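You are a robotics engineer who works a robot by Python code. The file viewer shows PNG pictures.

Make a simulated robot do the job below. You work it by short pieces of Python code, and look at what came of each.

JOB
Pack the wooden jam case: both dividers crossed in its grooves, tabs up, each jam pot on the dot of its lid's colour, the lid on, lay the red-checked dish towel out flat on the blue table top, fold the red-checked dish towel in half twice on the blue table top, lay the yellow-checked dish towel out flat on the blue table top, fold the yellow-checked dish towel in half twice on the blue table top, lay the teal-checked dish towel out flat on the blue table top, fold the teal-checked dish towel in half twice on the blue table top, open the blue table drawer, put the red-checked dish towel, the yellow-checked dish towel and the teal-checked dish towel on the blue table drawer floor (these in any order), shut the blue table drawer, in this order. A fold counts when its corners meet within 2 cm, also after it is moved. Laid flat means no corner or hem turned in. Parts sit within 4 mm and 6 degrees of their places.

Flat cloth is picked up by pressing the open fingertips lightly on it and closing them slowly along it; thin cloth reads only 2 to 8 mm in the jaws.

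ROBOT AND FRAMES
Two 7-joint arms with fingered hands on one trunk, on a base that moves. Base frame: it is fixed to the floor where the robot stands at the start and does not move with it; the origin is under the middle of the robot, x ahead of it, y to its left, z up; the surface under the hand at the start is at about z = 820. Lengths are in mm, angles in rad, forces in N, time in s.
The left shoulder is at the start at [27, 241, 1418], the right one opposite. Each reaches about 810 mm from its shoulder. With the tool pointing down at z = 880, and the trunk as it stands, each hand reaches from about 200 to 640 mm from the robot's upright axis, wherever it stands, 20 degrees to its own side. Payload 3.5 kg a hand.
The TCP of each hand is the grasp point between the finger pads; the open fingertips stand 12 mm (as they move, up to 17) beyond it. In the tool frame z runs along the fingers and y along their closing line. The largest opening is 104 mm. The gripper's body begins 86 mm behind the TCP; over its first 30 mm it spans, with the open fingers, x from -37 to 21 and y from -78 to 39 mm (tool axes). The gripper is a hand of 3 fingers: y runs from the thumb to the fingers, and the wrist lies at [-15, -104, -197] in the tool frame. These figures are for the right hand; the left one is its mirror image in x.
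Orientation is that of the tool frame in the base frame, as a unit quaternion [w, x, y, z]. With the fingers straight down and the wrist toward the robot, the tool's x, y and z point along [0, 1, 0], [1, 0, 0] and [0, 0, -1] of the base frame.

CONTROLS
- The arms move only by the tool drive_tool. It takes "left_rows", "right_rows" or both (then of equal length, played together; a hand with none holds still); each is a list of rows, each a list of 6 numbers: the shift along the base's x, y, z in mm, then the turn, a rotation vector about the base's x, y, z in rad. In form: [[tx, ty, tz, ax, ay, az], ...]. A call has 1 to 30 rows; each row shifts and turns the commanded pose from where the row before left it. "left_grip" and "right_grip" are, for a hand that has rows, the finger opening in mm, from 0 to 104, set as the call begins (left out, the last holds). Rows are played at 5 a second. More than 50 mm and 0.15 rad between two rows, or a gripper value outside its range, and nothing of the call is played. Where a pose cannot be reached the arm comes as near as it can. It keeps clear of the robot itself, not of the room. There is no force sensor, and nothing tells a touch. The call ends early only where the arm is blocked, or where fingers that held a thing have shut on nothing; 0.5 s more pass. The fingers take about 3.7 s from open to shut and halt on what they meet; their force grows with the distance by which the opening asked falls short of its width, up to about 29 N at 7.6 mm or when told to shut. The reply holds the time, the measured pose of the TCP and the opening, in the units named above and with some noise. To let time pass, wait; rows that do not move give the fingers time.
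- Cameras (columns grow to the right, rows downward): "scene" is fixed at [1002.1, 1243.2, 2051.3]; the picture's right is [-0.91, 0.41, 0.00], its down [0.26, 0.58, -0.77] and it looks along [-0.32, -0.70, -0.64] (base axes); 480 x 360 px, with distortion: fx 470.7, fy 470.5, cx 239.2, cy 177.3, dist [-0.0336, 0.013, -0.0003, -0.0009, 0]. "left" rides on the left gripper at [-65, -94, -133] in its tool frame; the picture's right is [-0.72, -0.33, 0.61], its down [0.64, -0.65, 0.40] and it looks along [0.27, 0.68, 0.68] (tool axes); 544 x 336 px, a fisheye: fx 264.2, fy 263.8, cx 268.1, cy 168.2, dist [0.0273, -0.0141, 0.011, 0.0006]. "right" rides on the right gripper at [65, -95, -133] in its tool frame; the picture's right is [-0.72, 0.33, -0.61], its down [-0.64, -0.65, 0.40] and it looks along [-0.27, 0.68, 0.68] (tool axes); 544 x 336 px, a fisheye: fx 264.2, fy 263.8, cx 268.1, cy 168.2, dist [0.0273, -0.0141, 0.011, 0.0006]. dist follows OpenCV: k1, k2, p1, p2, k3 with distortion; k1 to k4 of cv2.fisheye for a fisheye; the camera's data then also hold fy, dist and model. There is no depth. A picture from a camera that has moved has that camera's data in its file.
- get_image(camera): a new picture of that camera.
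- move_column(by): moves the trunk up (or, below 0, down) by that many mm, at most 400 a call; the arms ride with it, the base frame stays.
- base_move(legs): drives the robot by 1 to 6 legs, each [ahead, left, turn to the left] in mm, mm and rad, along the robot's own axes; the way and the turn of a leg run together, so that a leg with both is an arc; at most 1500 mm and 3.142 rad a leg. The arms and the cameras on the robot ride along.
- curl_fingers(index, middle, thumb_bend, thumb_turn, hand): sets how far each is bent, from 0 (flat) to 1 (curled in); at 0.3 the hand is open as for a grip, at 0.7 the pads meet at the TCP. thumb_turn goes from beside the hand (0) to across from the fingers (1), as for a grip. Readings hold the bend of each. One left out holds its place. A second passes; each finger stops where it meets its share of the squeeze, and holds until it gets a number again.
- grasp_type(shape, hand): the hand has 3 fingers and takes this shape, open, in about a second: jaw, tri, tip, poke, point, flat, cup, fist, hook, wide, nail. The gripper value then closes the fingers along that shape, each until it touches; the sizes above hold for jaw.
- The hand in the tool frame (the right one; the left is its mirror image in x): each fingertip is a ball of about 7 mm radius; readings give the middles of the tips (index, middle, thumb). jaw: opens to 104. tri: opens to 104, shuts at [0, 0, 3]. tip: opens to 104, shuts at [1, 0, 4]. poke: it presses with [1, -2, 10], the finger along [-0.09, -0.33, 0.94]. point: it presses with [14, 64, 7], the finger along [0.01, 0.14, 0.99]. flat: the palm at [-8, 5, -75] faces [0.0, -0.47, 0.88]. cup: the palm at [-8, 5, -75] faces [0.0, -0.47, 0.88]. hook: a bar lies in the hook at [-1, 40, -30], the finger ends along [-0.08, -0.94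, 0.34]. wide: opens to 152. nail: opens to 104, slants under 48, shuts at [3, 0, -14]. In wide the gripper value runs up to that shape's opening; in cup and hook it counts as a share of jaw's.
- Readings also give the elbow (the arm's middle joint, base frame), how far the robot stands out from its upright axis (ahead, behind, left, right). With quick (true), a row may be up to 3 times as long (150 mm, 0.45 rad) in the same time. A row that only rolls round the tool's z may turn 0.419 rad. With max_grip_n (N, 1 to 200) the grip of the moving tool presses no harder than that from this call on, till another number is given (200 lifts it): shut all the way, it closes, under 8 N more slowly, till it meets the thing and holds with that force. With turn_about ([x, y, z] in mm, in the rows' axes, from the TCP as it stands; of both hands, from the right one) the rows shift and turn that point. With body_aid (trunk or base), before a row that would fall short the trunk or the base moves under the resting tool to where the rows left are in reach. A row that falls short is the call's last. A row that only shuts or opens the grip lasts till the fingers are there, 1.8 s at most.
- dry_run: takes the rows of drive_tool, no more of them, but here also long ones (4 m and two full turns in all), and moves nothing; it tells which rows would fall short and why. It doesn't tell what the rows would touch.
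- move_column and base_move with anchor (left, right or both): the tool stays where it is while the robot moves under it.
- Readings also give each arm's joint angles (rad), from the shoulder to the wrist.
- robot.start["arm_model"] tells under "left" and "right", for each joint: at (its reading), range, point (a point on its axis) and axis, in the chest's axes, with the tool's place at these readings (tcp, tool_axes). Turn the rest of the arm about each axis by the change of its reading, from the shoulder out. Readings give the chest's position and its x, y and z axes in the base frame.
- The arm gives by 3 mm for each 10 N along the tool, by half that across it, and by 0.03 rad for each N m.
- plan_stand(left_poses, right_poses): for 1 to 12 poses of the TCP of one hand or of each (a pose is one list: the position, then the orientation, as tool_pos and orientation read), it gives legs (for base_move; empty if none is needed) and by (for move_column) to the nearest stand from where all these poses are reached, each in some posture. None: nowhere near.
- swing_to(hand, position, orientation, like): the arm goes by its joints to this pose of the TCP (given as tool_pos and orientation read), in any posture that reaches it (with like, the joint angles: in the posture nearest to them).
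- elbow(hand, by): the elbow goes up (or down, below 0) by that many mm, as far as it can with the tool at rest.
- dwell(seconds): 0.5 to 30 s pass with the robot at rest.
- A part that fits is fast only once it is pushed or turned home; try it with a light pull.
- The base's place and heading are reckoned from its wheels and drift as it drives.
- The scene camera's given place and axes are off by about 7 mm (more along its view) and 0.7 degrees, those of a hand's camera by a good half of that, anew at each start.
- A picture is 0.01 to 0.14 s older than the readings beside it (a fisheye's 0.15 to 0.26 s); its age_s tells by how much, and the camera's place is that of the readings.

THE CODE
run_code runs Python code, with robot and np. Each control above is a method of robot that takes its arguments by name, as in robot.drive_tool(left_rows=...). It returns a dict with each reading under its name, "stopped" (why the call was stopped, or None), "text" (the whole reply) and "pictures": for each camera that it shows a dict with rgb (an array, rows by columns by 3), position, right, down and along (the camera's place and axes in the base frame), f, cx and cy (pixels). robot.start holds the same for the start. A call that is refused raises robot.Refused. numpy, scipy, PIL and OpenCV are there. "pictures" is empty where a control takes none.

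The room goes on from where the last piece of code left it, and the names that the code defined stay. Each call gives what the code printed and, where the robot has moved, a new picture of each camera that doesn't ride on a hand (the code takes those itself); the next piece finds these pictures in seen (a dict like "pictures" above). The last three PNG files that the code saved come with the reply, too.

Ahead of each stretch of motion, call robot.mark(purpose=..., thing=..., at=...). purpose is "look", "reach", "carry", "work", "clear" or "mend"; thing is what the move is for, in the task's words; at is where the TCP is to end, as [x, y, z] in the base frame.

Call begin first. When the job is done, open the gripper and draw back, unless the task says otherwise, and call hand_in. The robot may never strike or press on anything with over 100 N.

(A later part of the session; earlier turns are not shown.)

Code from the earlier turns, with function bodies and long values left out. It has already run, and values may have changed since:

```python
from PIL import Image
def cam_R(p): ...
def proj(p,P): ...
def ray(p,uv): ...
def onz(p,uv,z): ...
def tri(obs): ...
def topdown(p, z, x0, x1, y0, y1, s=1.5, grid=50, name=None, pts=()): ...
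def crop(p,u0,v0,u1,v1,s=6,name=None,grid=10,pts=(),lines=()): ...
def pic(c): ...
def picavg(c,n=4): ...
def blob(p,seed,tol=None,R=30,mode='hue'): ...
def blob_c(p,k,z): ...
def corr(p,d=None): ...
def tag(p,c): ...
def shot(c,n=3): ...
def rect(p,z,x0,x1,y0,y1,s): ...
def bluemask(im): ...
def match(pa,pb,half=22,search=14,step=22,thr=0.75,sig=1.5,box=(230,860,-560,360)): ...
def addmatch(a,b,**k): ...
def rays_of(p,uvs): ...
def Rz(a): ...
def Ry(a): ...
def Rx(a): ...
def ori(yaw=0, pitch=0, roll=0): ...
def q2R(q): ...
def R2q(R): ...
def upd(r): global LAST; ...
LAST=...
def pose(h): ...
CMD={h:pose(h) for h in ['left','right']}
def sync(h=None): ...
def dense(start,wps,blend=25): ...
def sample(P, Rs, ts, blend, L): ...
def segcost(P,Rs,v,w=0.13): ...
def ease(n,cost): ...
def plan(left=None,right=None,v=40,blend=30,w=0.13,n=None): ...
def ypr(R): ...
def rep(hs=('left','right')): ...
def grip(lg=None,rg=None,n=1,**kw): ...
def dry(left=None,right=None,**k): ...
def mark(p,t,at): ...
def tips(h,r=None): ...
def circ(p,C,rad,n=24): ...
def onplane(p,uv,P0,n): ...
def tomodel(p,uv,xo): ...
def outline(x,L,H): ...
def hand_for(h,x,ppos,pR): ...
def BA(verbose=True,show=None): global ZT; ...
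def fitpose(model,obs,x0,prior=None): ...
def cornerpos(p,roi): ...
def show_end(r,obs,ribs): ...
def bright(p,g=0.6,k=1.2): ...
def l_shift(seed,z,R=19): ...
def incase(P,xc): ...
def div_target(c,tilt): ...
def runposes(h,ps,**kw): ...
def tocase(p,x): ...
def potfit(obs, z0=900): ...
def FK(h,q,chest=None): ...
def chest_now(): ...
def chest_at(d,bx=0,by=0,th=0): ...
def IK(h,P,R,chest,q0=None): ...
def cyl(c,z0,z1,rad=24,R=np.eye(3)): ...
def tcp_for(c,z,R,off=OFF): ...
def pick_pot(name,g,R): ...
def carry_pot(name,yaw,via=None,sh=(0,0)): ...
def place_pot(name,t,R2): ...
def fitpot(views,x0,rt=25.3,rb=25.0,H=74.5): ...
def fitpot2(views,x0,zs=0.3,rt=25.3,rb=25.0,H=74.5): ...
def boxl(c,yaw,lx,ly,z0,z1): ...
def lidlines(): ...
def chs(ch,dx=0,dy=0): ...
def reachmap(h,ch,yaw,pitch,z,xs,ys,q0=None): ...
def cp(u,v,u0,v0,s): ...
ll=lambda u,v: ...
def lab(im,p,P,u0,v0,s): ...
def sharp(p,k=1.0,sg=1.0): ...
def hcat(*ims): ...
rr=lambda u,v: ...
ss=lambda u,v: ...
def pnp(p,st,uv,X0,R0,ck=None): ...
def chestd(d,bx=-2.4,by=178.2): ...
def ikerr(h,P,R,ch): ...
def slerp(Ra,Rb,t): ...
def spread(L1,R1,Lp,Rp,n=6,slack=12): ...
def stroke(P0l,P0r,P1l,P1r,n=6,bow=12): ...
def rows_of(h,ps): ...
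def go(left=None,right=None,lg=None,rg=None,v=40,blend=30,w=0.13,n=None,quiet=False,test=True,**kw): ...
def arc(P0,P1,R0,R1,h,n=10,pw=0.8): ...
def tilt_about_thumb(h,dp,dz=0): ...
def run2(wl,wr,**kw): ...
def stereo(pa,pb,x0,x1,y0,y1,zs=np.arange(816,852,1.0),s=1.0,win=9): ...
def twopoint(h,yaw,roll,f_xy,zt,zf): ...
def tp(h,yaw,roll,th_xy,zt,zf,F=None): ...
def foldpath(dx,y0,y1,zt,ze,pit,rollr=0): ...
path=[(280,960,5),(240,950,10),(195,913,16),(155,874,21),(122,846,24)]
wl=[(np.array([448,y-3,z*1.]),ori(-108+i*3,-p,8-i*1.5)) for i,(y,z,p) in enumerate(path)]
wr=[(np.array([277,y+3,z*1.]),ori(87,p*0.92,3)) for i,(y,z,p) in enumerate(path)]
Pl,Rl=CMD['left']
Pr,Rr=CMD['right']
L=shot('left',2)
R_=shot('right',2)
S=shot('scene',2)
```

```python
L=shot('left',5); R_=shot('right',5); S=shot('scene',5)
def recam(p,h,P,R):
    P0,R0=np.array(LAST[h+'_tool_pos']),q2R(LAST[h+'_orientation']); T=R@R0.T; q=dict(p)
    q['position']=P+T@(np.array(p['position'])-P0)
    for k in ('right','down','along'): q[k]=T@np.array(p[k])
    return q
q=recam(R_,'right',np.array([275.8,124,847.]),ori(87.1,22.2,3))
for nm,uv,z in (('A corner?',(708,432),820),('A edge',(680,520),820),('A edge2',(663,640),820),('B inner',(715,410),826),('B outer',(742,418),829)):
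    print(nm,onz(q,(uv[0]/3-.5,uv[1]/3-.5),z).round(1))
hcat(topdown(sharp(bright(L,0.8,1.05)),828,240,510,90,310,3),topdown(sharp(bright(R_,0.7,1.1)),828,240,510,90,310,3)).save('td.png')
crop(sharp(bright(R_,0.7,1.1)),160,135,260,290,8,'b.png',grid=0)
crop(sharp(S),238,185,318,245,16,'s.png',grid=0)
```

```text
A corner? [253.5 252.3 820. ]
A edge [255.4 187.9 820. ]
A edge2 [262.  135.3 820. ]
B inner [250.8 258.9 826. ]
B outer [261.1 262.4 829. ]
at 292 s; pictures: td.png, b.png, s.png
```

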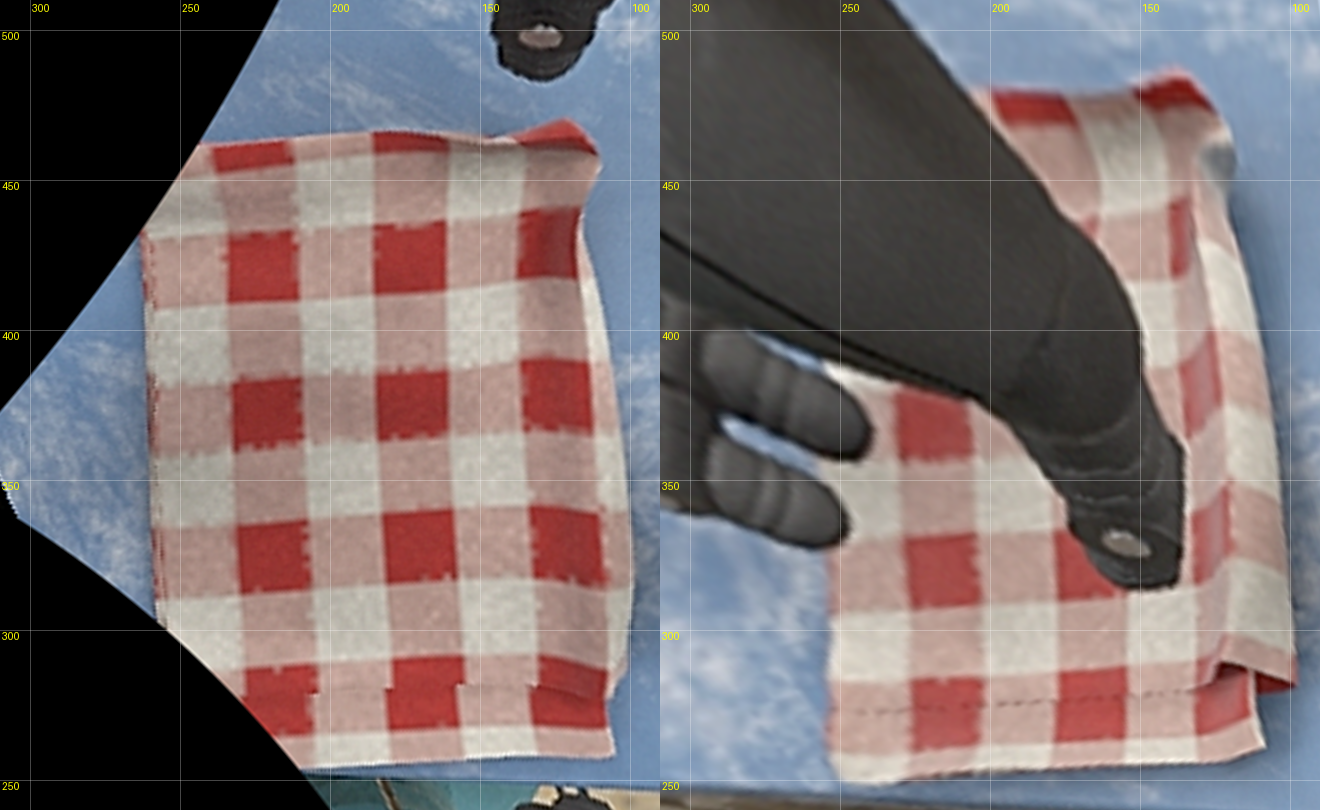

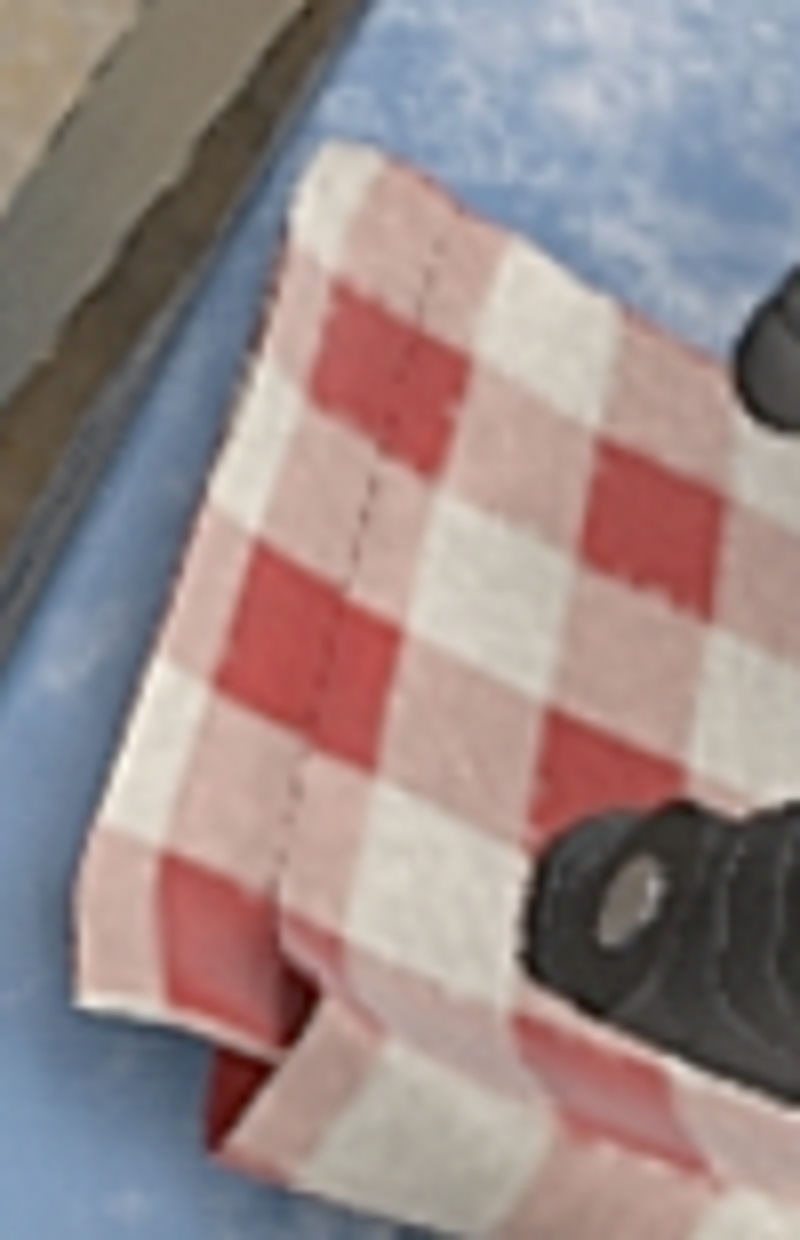

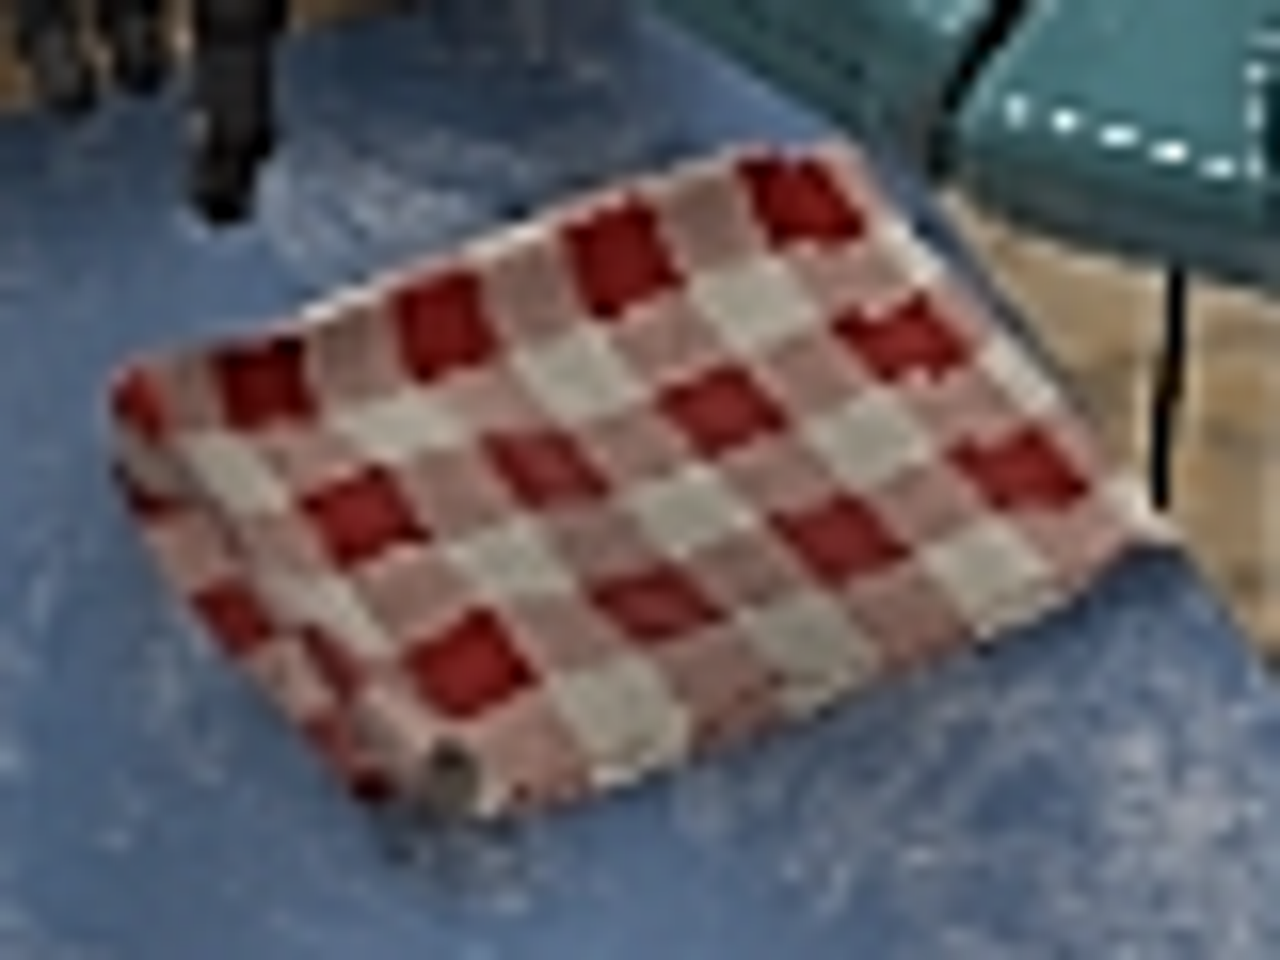

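```python
crop(sharp(bright(L,0.8,1.05)),380,70,544,200,9,'a.png',grid=10)
crop(sharp(bright(R_,0.7,1.1)),160,220,345,320,8,'b.png',grid=10)
print(tri([(R_,cp(78,1003,160,135,8)),(L,(1388/3-.5,260/3-.5))]))
print(tri([(R_,cp(320,985,160,135,8)),(L,(1343/3-.5,298/3-.5))]))
```

```text
(array([260.4, 107.5, 830.5]), [[-0.0, -0.1], [-0.0, 0.0]])
(array([285.8, 113.6, 844. ]), [[1.9, 4.1], [4.2, -0.2]])
at 292 s; pictures: a.png, b.png
```

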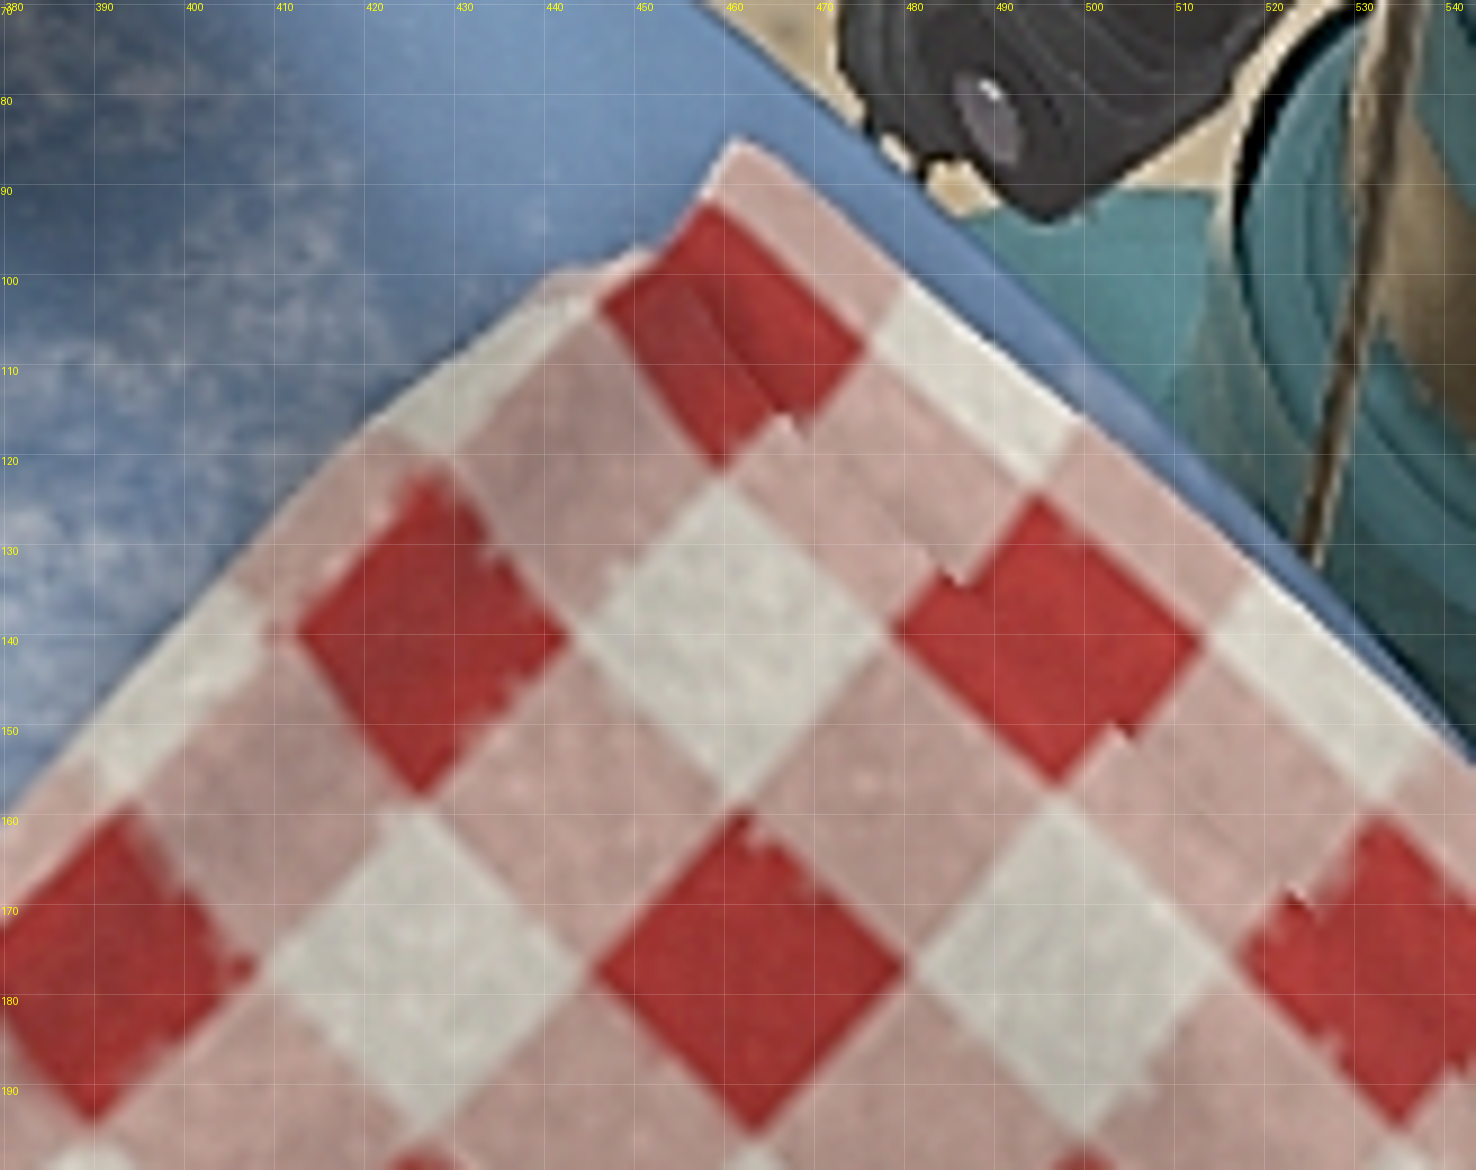

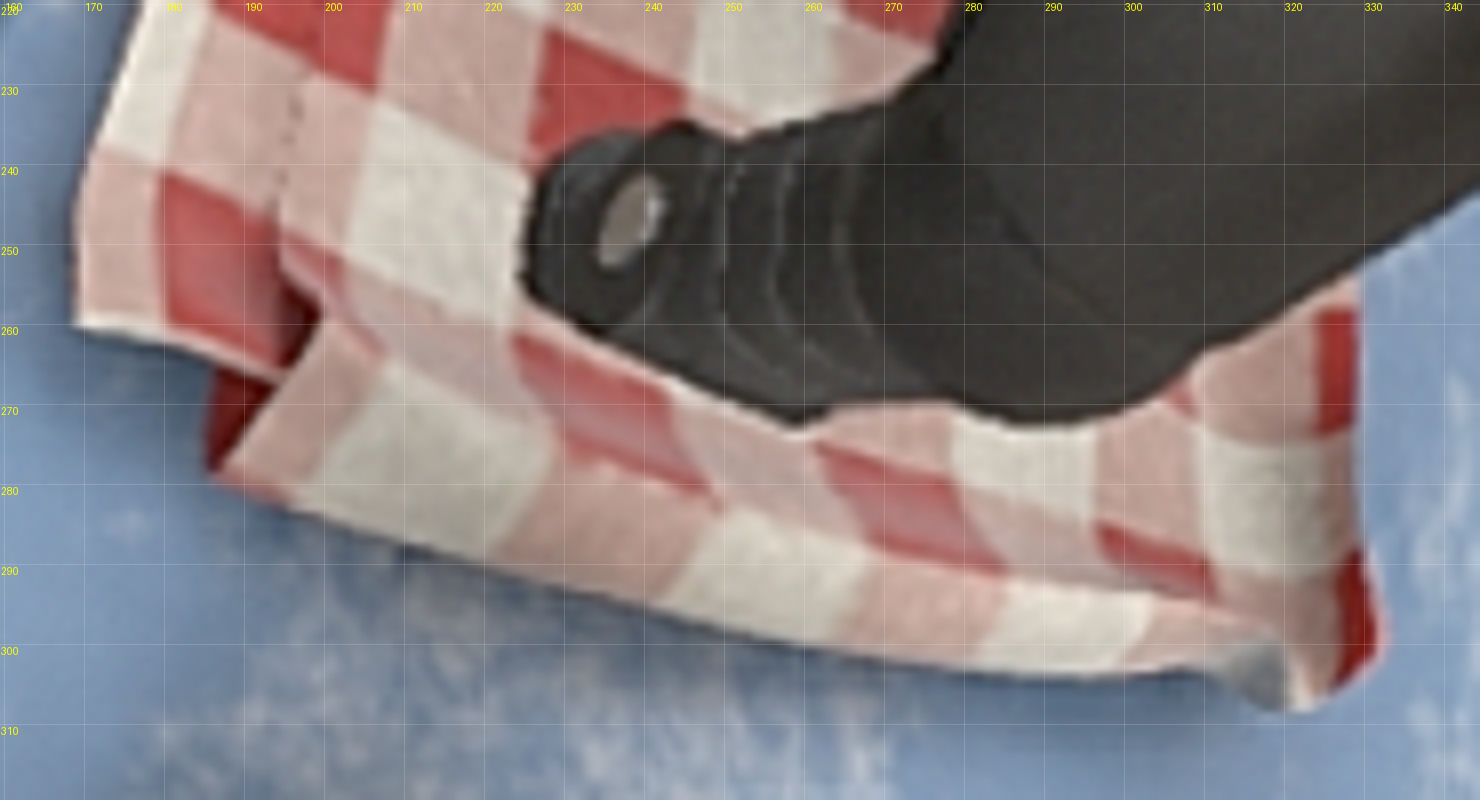

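```python
for a,b in (((446,103),(207,264)),((427,121),(230,275)),((412,140),(249,282)),((393,159),(268,288)),((440,100),(196,283)),((420,117),(221,288)),((405,135),(242,295)),((389,155),(263,301)),((458,92),(180,261)),((476,108),(179,241)),((460,122),(203,252)),((443,140),(223,261))):
    print(tri([(L,a),(R_,b)]))
for z in (820,825,830): print(z,onz(R_,(185,278),z).round(1),onz(R_,(187,266),z).round(1))
```

```text
(array([292.3, 113.4, 843.7]), [[0.8, -0.0], [0.3, 0.7]])
(array([318.3, 112.8, 842.6]), [[0.8, 0.0], [0.4, 0.7]])
(array([341.5, 115. , 840.3]), [[0.1, 0.0], [0.0, 0.1]])
(array([366.5, 116.4, 839.8]), [[0.5, 0.1], [0.2, 0.3]])
(array([290. ,  99.3, 829.5]), [[-2.3, -0.1], [-1.1, -2.3]])
(array([317. , 100.9, 832.2]), [[0.6, 0.0], [0.3, 0.5]])
(array([341.2, 102.9, 831.2]), [[-0.4, -0.0], [-0.2, -0.3]])
(array([367.1, 105.6, 830.4]), [[-1.9, -0.3], [-1.0, -1.5]])
(array([269.9, 109.8, 833. ]), [[0.2, -0.0], [0.1, 0.3]])
(array([265.5, 132. , 823.9]), [[0.7, -0.0], [0.3, 0.7]])
(array([291. , 131.1, 827.8]), [[0.3, -0.0], [0.1, 0.3]])
(array([315.7, 131.9, 826. ]), [[0.8, 0.0], [0.3, 0.7]])
820 [283.2 101.2 820. ] [281.7 113.6 820. ]
825 [281.5  99.5 825. ] [280.1 111.6 825. ]
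830 [279.9  97.7 830. ] [278.5 109.6 830. ]
at 292 s; pictures: none, as the robot has not moved
```

```python
Fl=np.array(LAST['left_fingertips']); print(Fl,LAST['right_fingertips'])
Fr=np.array([[6.3,57,3.3],[-11,57,4],[0,-58,2]])
def tipat(F,i,R,X): return np.array(X,float)-R@F[i]
RLp=ori(-125,-14,0)
Lp0=tipat(Fl,0,RLp,(342,113,852)); Lp1=tipat(Fl,0,RLp,(342,105.5,827))
for roll in (0,6):
    Rr=ori(98,1.0,roll); Rp1=tipat(Fr,2,Rr,(264.5,128,827.3)); print(Rp1,(Rp1+Fr@Rr.T).round(1).tolist())
    dry(left=[(Lp0,RLp),(Lp1,RLp),(Lp1,RLp)],right=[(Rp1+[0,0,22],Rr),(Rp1,Rr),(Rp1+[14,0,0],Rr)],v=20,blend=5)
```

```text
[[ -6.2  27.2   3.9]
 [ 10.8  26.6   4.4]
 [  0.  -27.9   3.2]] [[6.1, 28.5, 3.9], [-11.2, 27.6, 4.5], [-0.3, -29.5, 3.2]]
[256.43404737 185.39223515 830.31193496] [[242.3, 241.0, 828.0], [259.4, 243.4, 827.3], [264.5, 128.0, 827.3]]
10 every row is in reach
left fingertips at the last pose, as now bent (base frame): [[341.0, 106.0, 827.0], [355.0, 96.0, 827.0], [377.0, 146.0, 842.0]]
right fingertips at the last pose, as now bent (base frame): [[259.0, 212.0, 827.0], [276.0, 213.0, 827.0], [273.0, 156.0, 827.0]]
[256.64104315 185.42151961 830.30098042] [[242.2, 241.0, 828.7], [259.1, 243.4, 826.2], [264.5, 128.0, 827.3]]
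10 every row is in reach
left fingertips at the last pose, as now bent (base frame): [[341.0, 106.0, 827.0], [355.0, 96.0, 827.0], [377.0, 146.0, 842.0]]
right fingertips at the last pose, as now bent (base frame): [[259.0, 212.0, 828.0], [276.0, 213.0, 826.0], [273.0, 156.0, 827.0]]
at 292 s; pictures: scene
```

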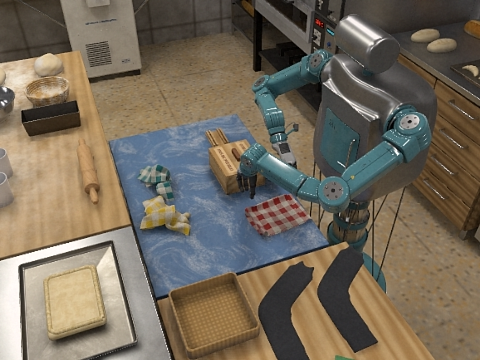

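```python
Rr=ori(98,1.5,3); Rp1=tipat(Fr,2,Rr,(264.5,128,827.3))
mark('mend','red-checked dish towel',Rp1+[14,0,0])
go(left=[(Lp0+[0,0,6],RLp)],right=[(Rp1+[0,0,22],Rr)],rg=100,v=16)
print(tips('left').round(1),tips('right').round(1),LAST['right_fingertips'])
L=shot('left',3); R_=shot('right',3)
pts=[np.r_[t[:2],824] for h in ('left','right') for t in tips(h)]
hcat(topdown(sharp(bright(L,0.8,1.05)),824,225,425,70,290,3.5,pts=pts,grid=25),topdown(sharp(bright(R_,0.7,1.1)),824,225,425,70,290,3.5,pts=pts,grid=25)).save('td.png')
Image.fromarray(sharp(bright(R_,0.7,1.1))['rgb']).resize((1632,1008),Image.BICUBIC).save('b.png')
Image.fromarray(sharp(bright(L,0.7,1.1))['rgb']).resize((1632,1008),Image.BICUBIC).save('a.png')
```

```text
t 294.0 rows 9 stopped None
left [360.2 130.5 869.5] [-125.2  -14.2   -0.2] w 40.7 err [-1.5  0.2  1.1] [ 0.2  0.  -0.2] q [1.07, 0.11, -1.38, 1.48, 1.29, -1.37, -0.92] elb [304.0, 426.0, 1091.0]
right [255.1 184.  853.2] [97.8  1.7  2.8] w 96.6 err [-1.4 -1.4  0.4] [ 0.2 -0.2 -0.2] q [0.7, 0.54, -1.3, 2.06, 1.03, -1.07, -0.39] elb [217.0, -190.0, 1037.0]
[[340.5 113.3 859.1]
 [354.8 104.1 858.7]
 [376.2 153.2 873.2]] [[241.3 237.9 851.3]
 [257.9 242.2 850.6]
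 [262.5 126.8 849.9]] [[6.2, 55.2, 3.8], [-10.8, 57.2, 3.8], [0.3, -57.7, 1.6]]
at 294 s; pictures: scene, td.png, b.png, a.png
```

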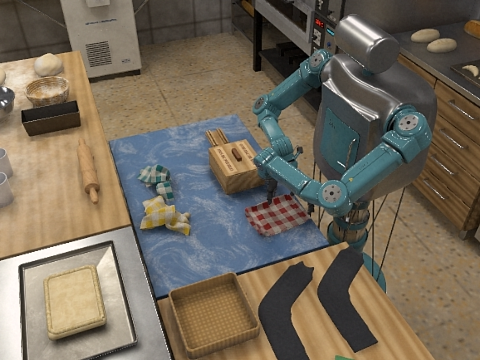

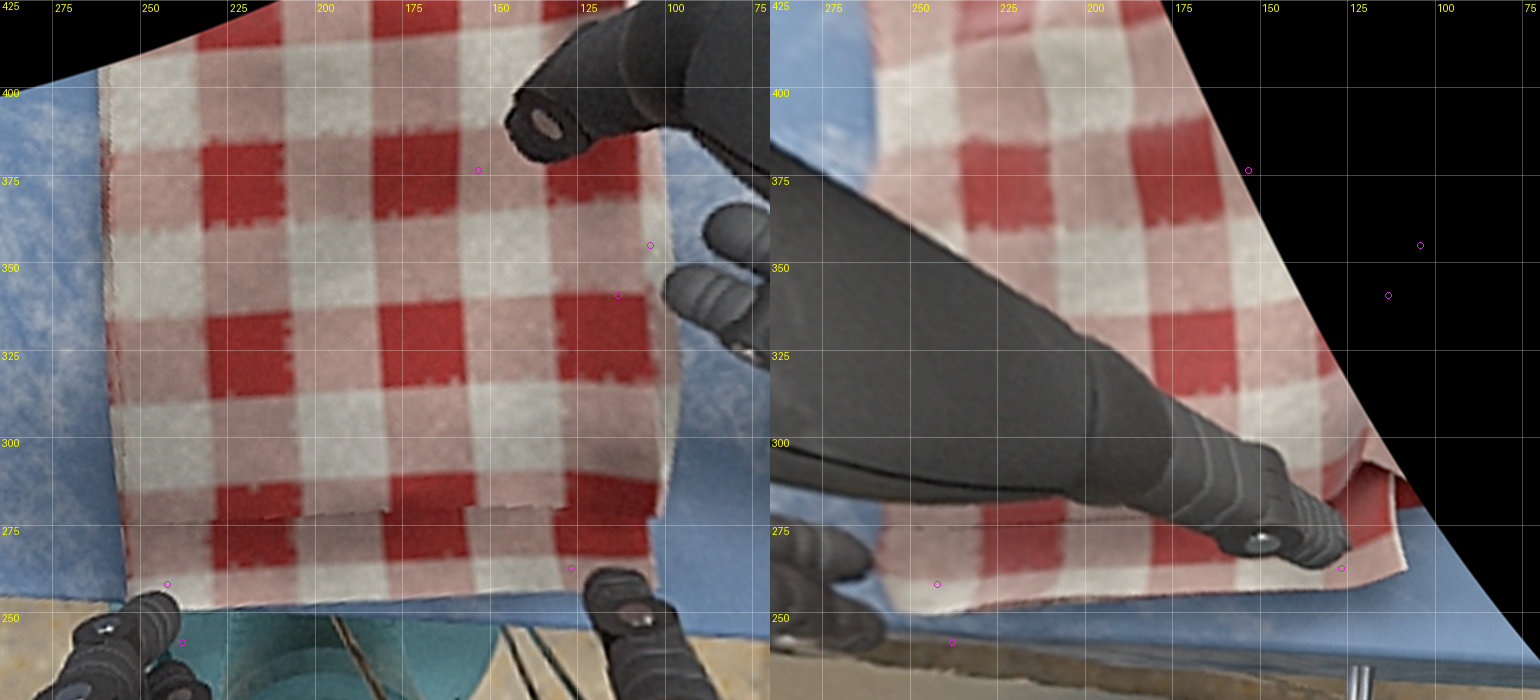

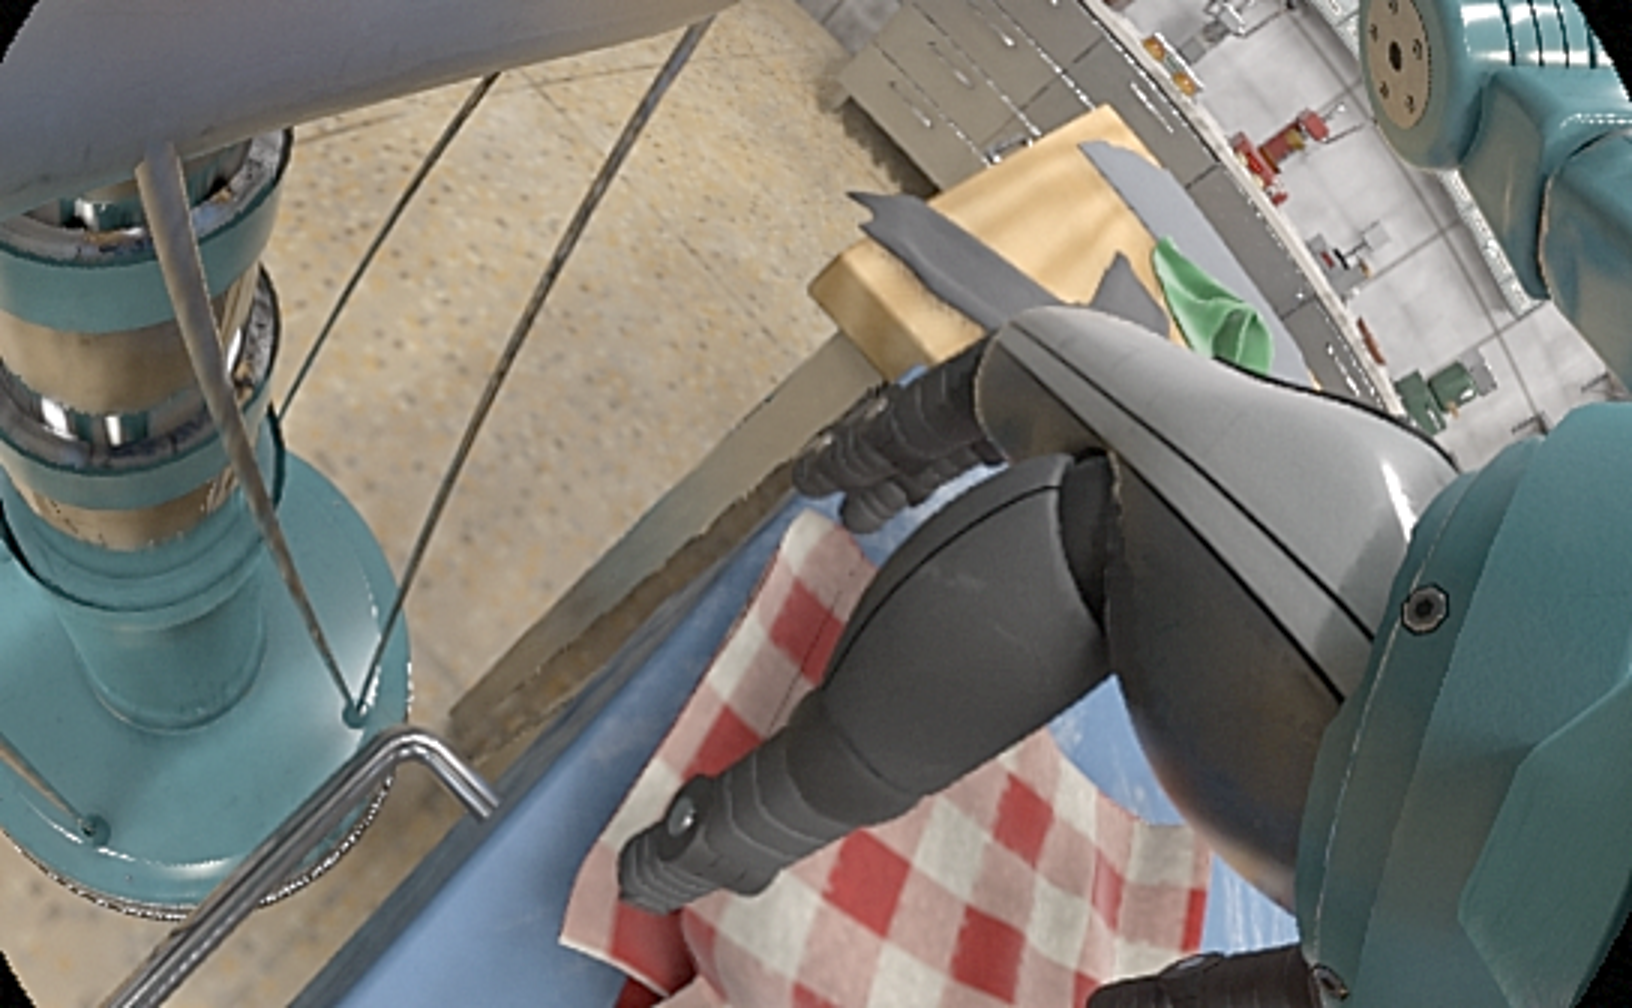

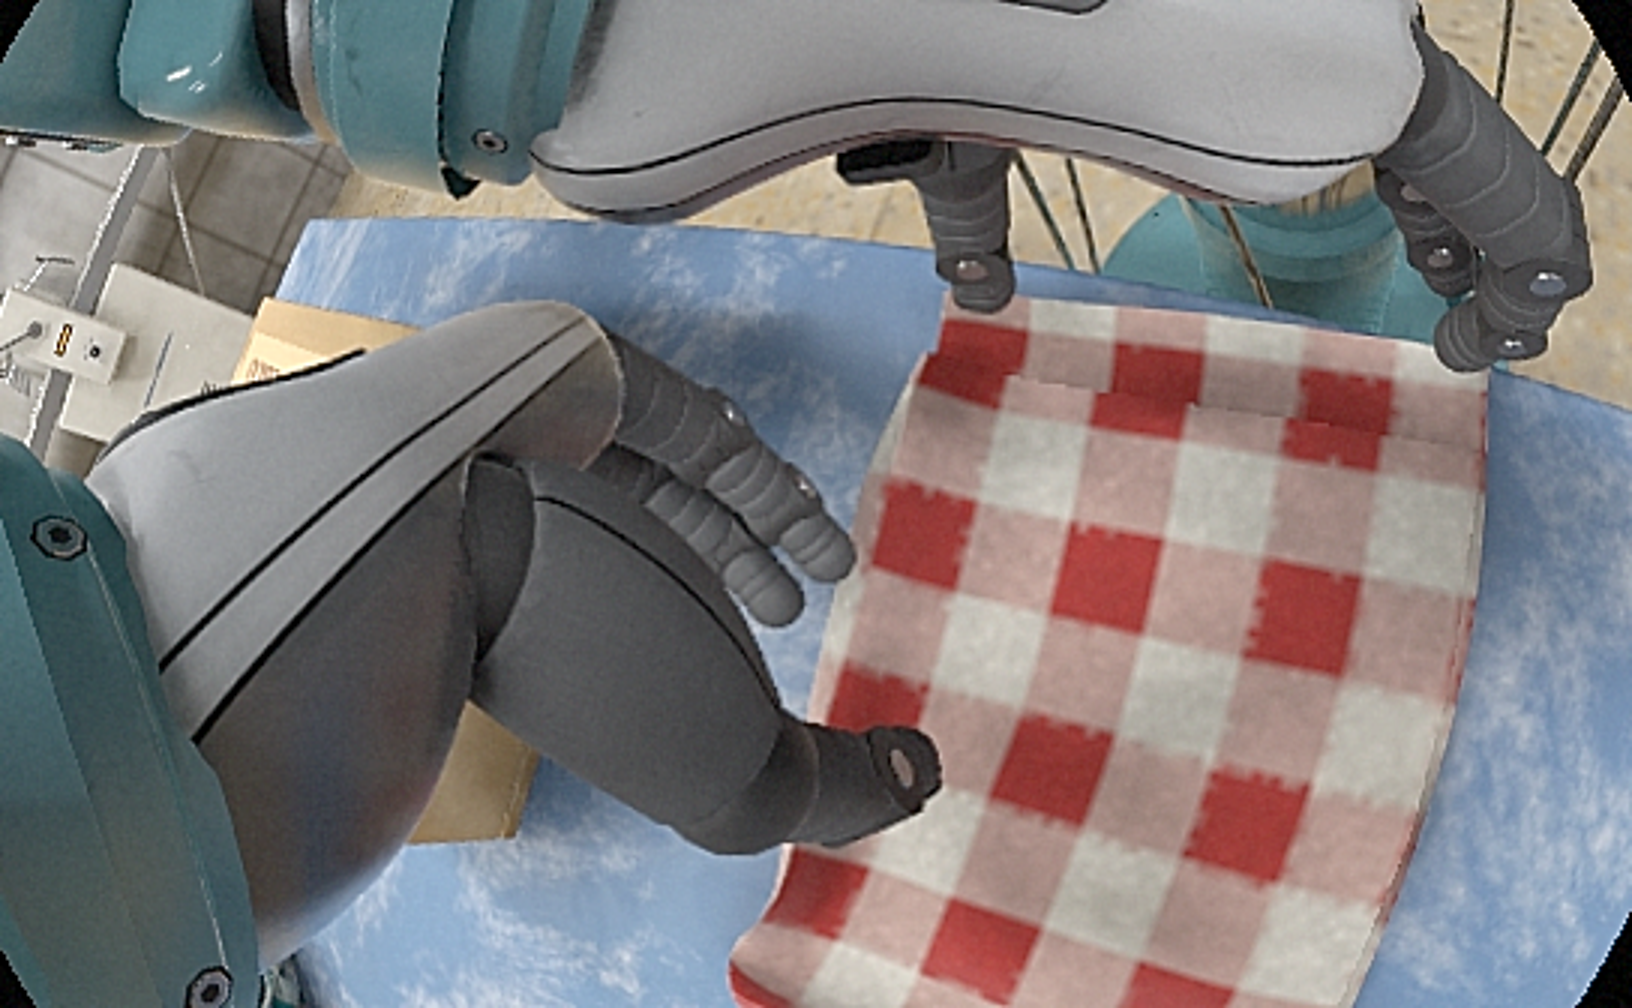

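```python
Lp1=tipat(Fl,0,RLp,(340,105.5,826.5))
Rp1=CMD['right'][0]+[0.5,0,-23]
go(left=[(Lp1,RLp)],right=[(Rp1,Rr)],v=10)
print(tips('left').round(1),tips('right').round(1))
L1=shot('left',2)
go(right=[(Rp1+[15,0,0],Rr)],v=4)
print(tips('left').round(1),tips('right').round(1))
L=shot('left',3); R_=shot('right',3)
hcat(topdown(sharp(bright(L1,0.8,1.05)),826,225,425,70,290,3.5,grid=25),topdown(sharp(bright(L,0.8,1.05)),826,225,425,70,290,3.5,grid=25)).save('td.png')
Image.fromarray(sharp(bright(R_,0.7,1.1))['rgb']).resize((1632,1008),Image.BICUBIC).save('b.png')
S=shot('scene',3); crop(sharp(S),228,175,328,245,14,'s.png',grid=0)
```

```text
t 295.5 rows 5 stopped None
left [358.1 123.2 838.9] [-125.1  -14.    -0.2] w 40.5 err [-1.6  0.4  2. ] [ 0.2  0.2 -0.1] q [1.02, 0.08, -1.41, 1.39, 1.26, -1.31, -0.96] elb [296.0, 416.0, 1079.0]
right [255.8 185.2 832.6] [98.2  1.6  2.8] w 96.6 err [-1.2 -0.2  2.8] [ 0.1 -0.2  0.2] q [0.68, 0.52, -1.32, 2.0, 1.02, -1.02, -0.45] elb [212.0, -187.0, 1032.0]
[[340.1 106.4 829.3]
 [352.7  96.8 828.1]
 [374.1 146.  842.6]] [[241.6 239.  830.6]
 [258.1 243.4 829.9]
 [263.7 128.1 829.4]]
t 297.2 rows 6 stopped None
right [270.1 185.  832. ] [98.2  1.5  2.8] w 91.8 err [-1.9 -0.4  2.2] [-0.  -0.2  0.2] q [0.7, 0.52, -1.3, 1.95, 1.06, -1.02, -0.48] elb [218.0, -184.0, 1035.0]
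[[340.1 106.7 829.9]
 [352.7  97.1 828.7]
 [374.1 146.3 843.2]] [[255.9 238.8 829.9]
 [272.4 243.2 829.1]
 [277.5 131.4 829.8]]
at 300 s; pictures: scene, td.png, b.png, s.png
```

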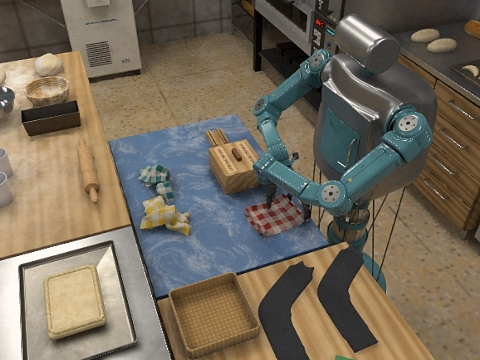

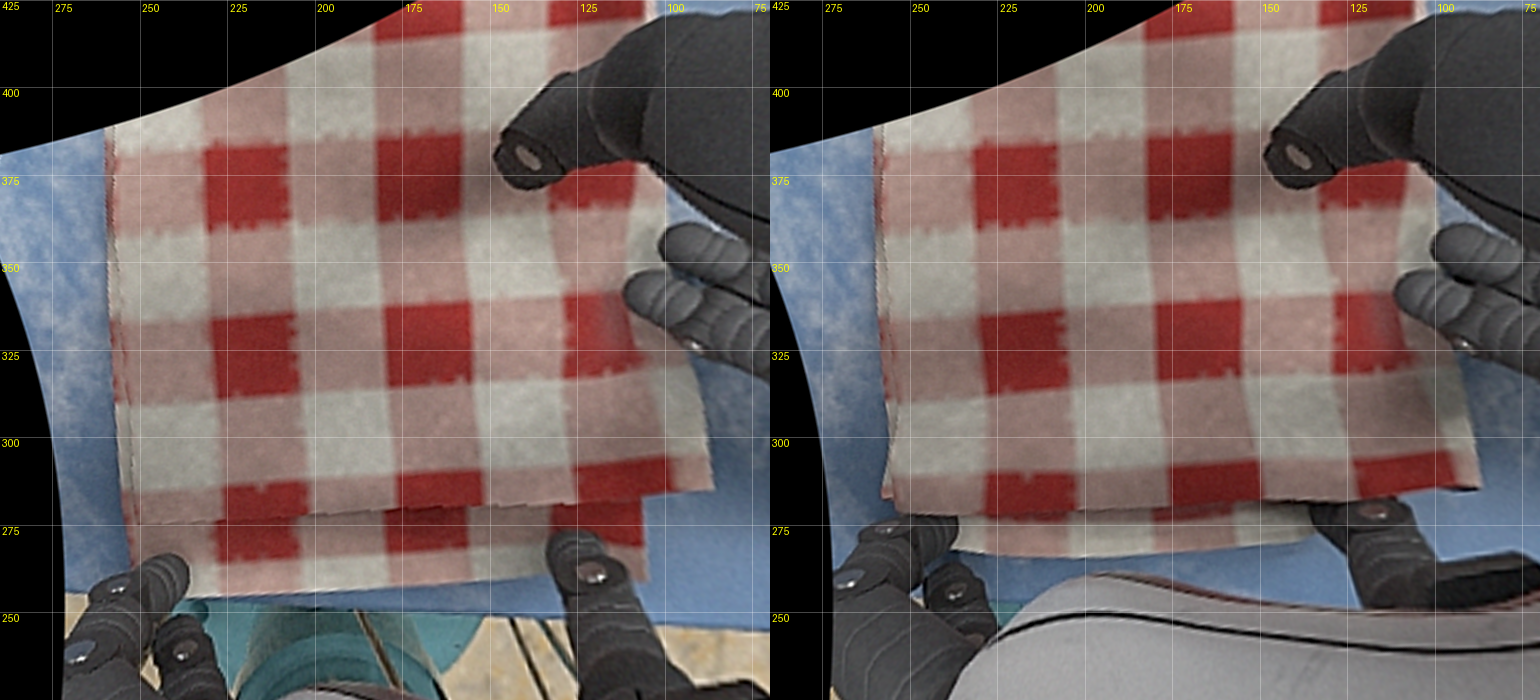

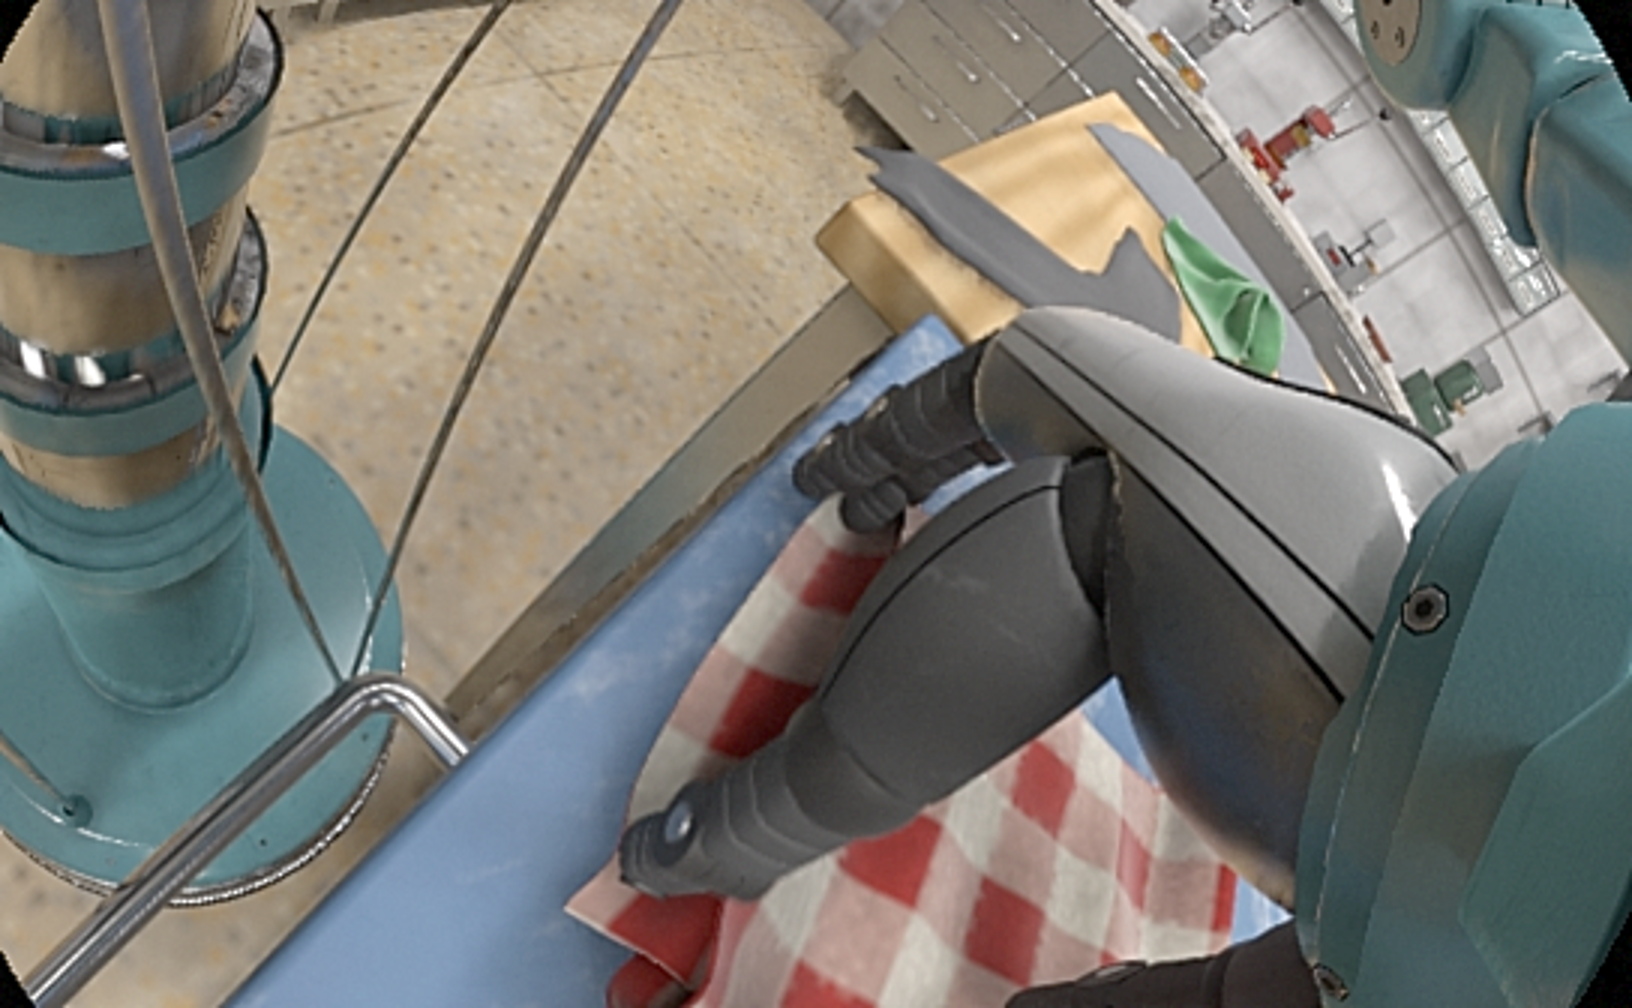

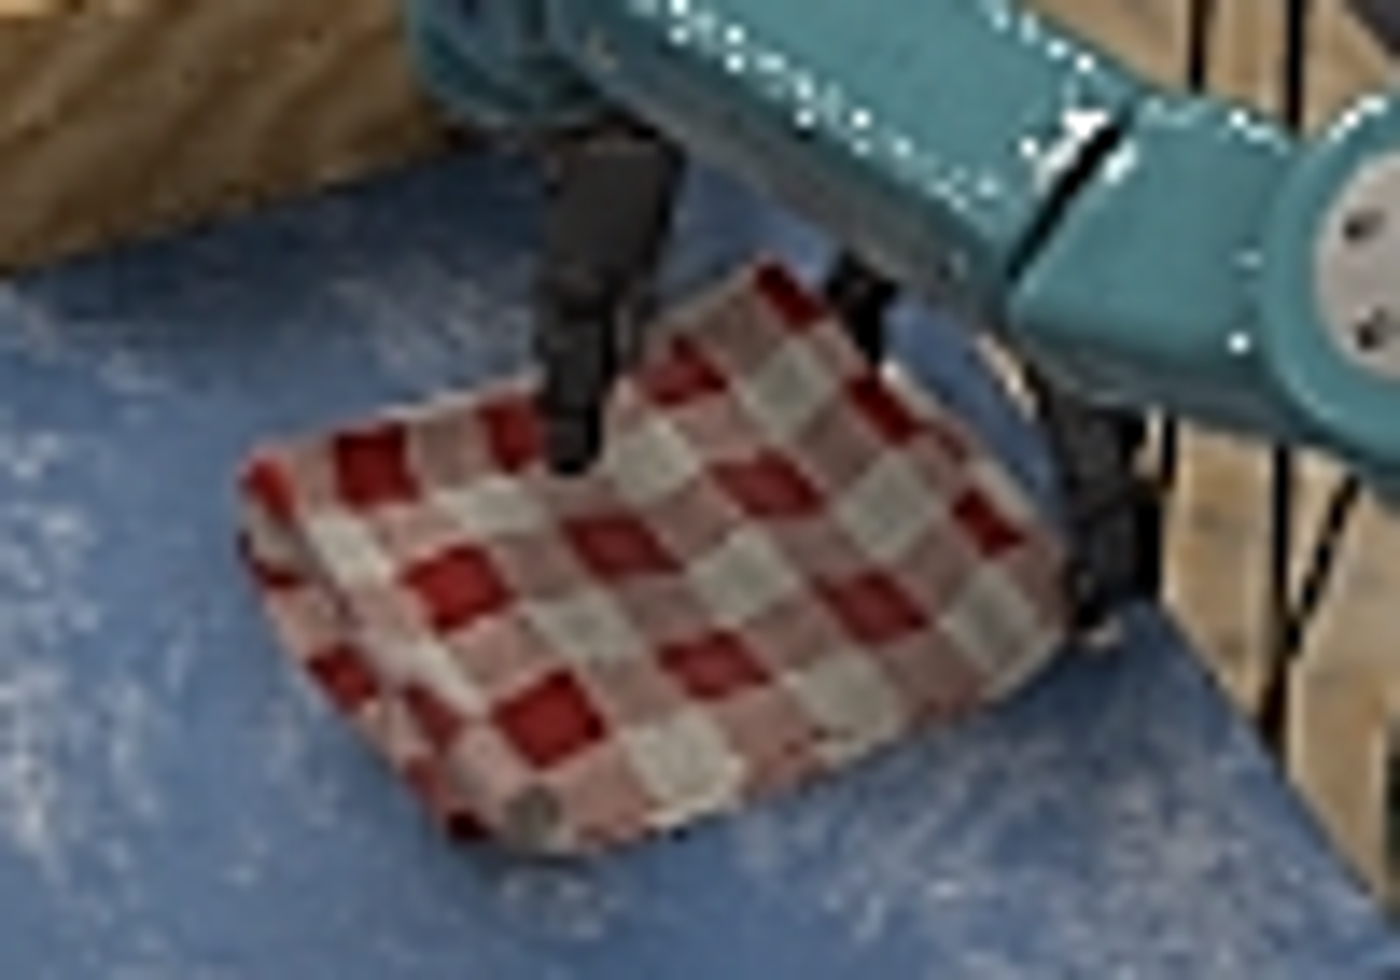

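```python
Pr,Rr=CMD['right']; Pl,Rl=CMD['left']
mark('clear','red-checked dish towel',Pr+[-6,0,45])
go(left=[(Pl+[0,0,2],Rl),(Pl+[0,0,12],Rl),(Pl+[10,25,55],Rl)],right=[(Pr+[0,0,6],Rr),(Pr+[-3,0,14],Rr),(Pr+[-6,0,45],Rr)],v=14,blend=4)
L=shot('left',3); R_=shot('right',3)
hcat(topdown(sharp(bright(L,0.8,1.05)),827,225,445,70,290,3.5,grid=25),topdown(sharp(bright(R_,0.8,1.05)),827,225,445,70,290,3.5,grid=25)).save('td.png')
crop(sharp(bright(R_,0.7,1.1)),150,130,410,336,6,'b.png',grid=0)
S=shot('scene',3); crop(sharp(S),228,175,328,245,14,'s.png',grid=0)
```

```text
t 302.3 rows 7 stopped None
left [368.5 148.8 892.9] [-125.1  -14.1   -0.3] w 42.0 err [-1.2  1.   1. ] [ 0.3  0.1 -0. ] q [1.11, 0.17, -1.36, 1.54, 1.34, -1.4, -0.91] elb [311.0, 444.0, 1103.0]
right [265.5 184.2 875.6] [98.2  1.7  2.8] w 96.8 err [-0.5 -1.2  0.8] [ 0.2 -0.2  0.2] q [0.75, 0.53, -1.27, 2.08, 1.08, -1.11, -0.38] elb [228.0, -189.0, 1045.0]
at 302 s; pictures: scene, td.png, b.png, s.png
```

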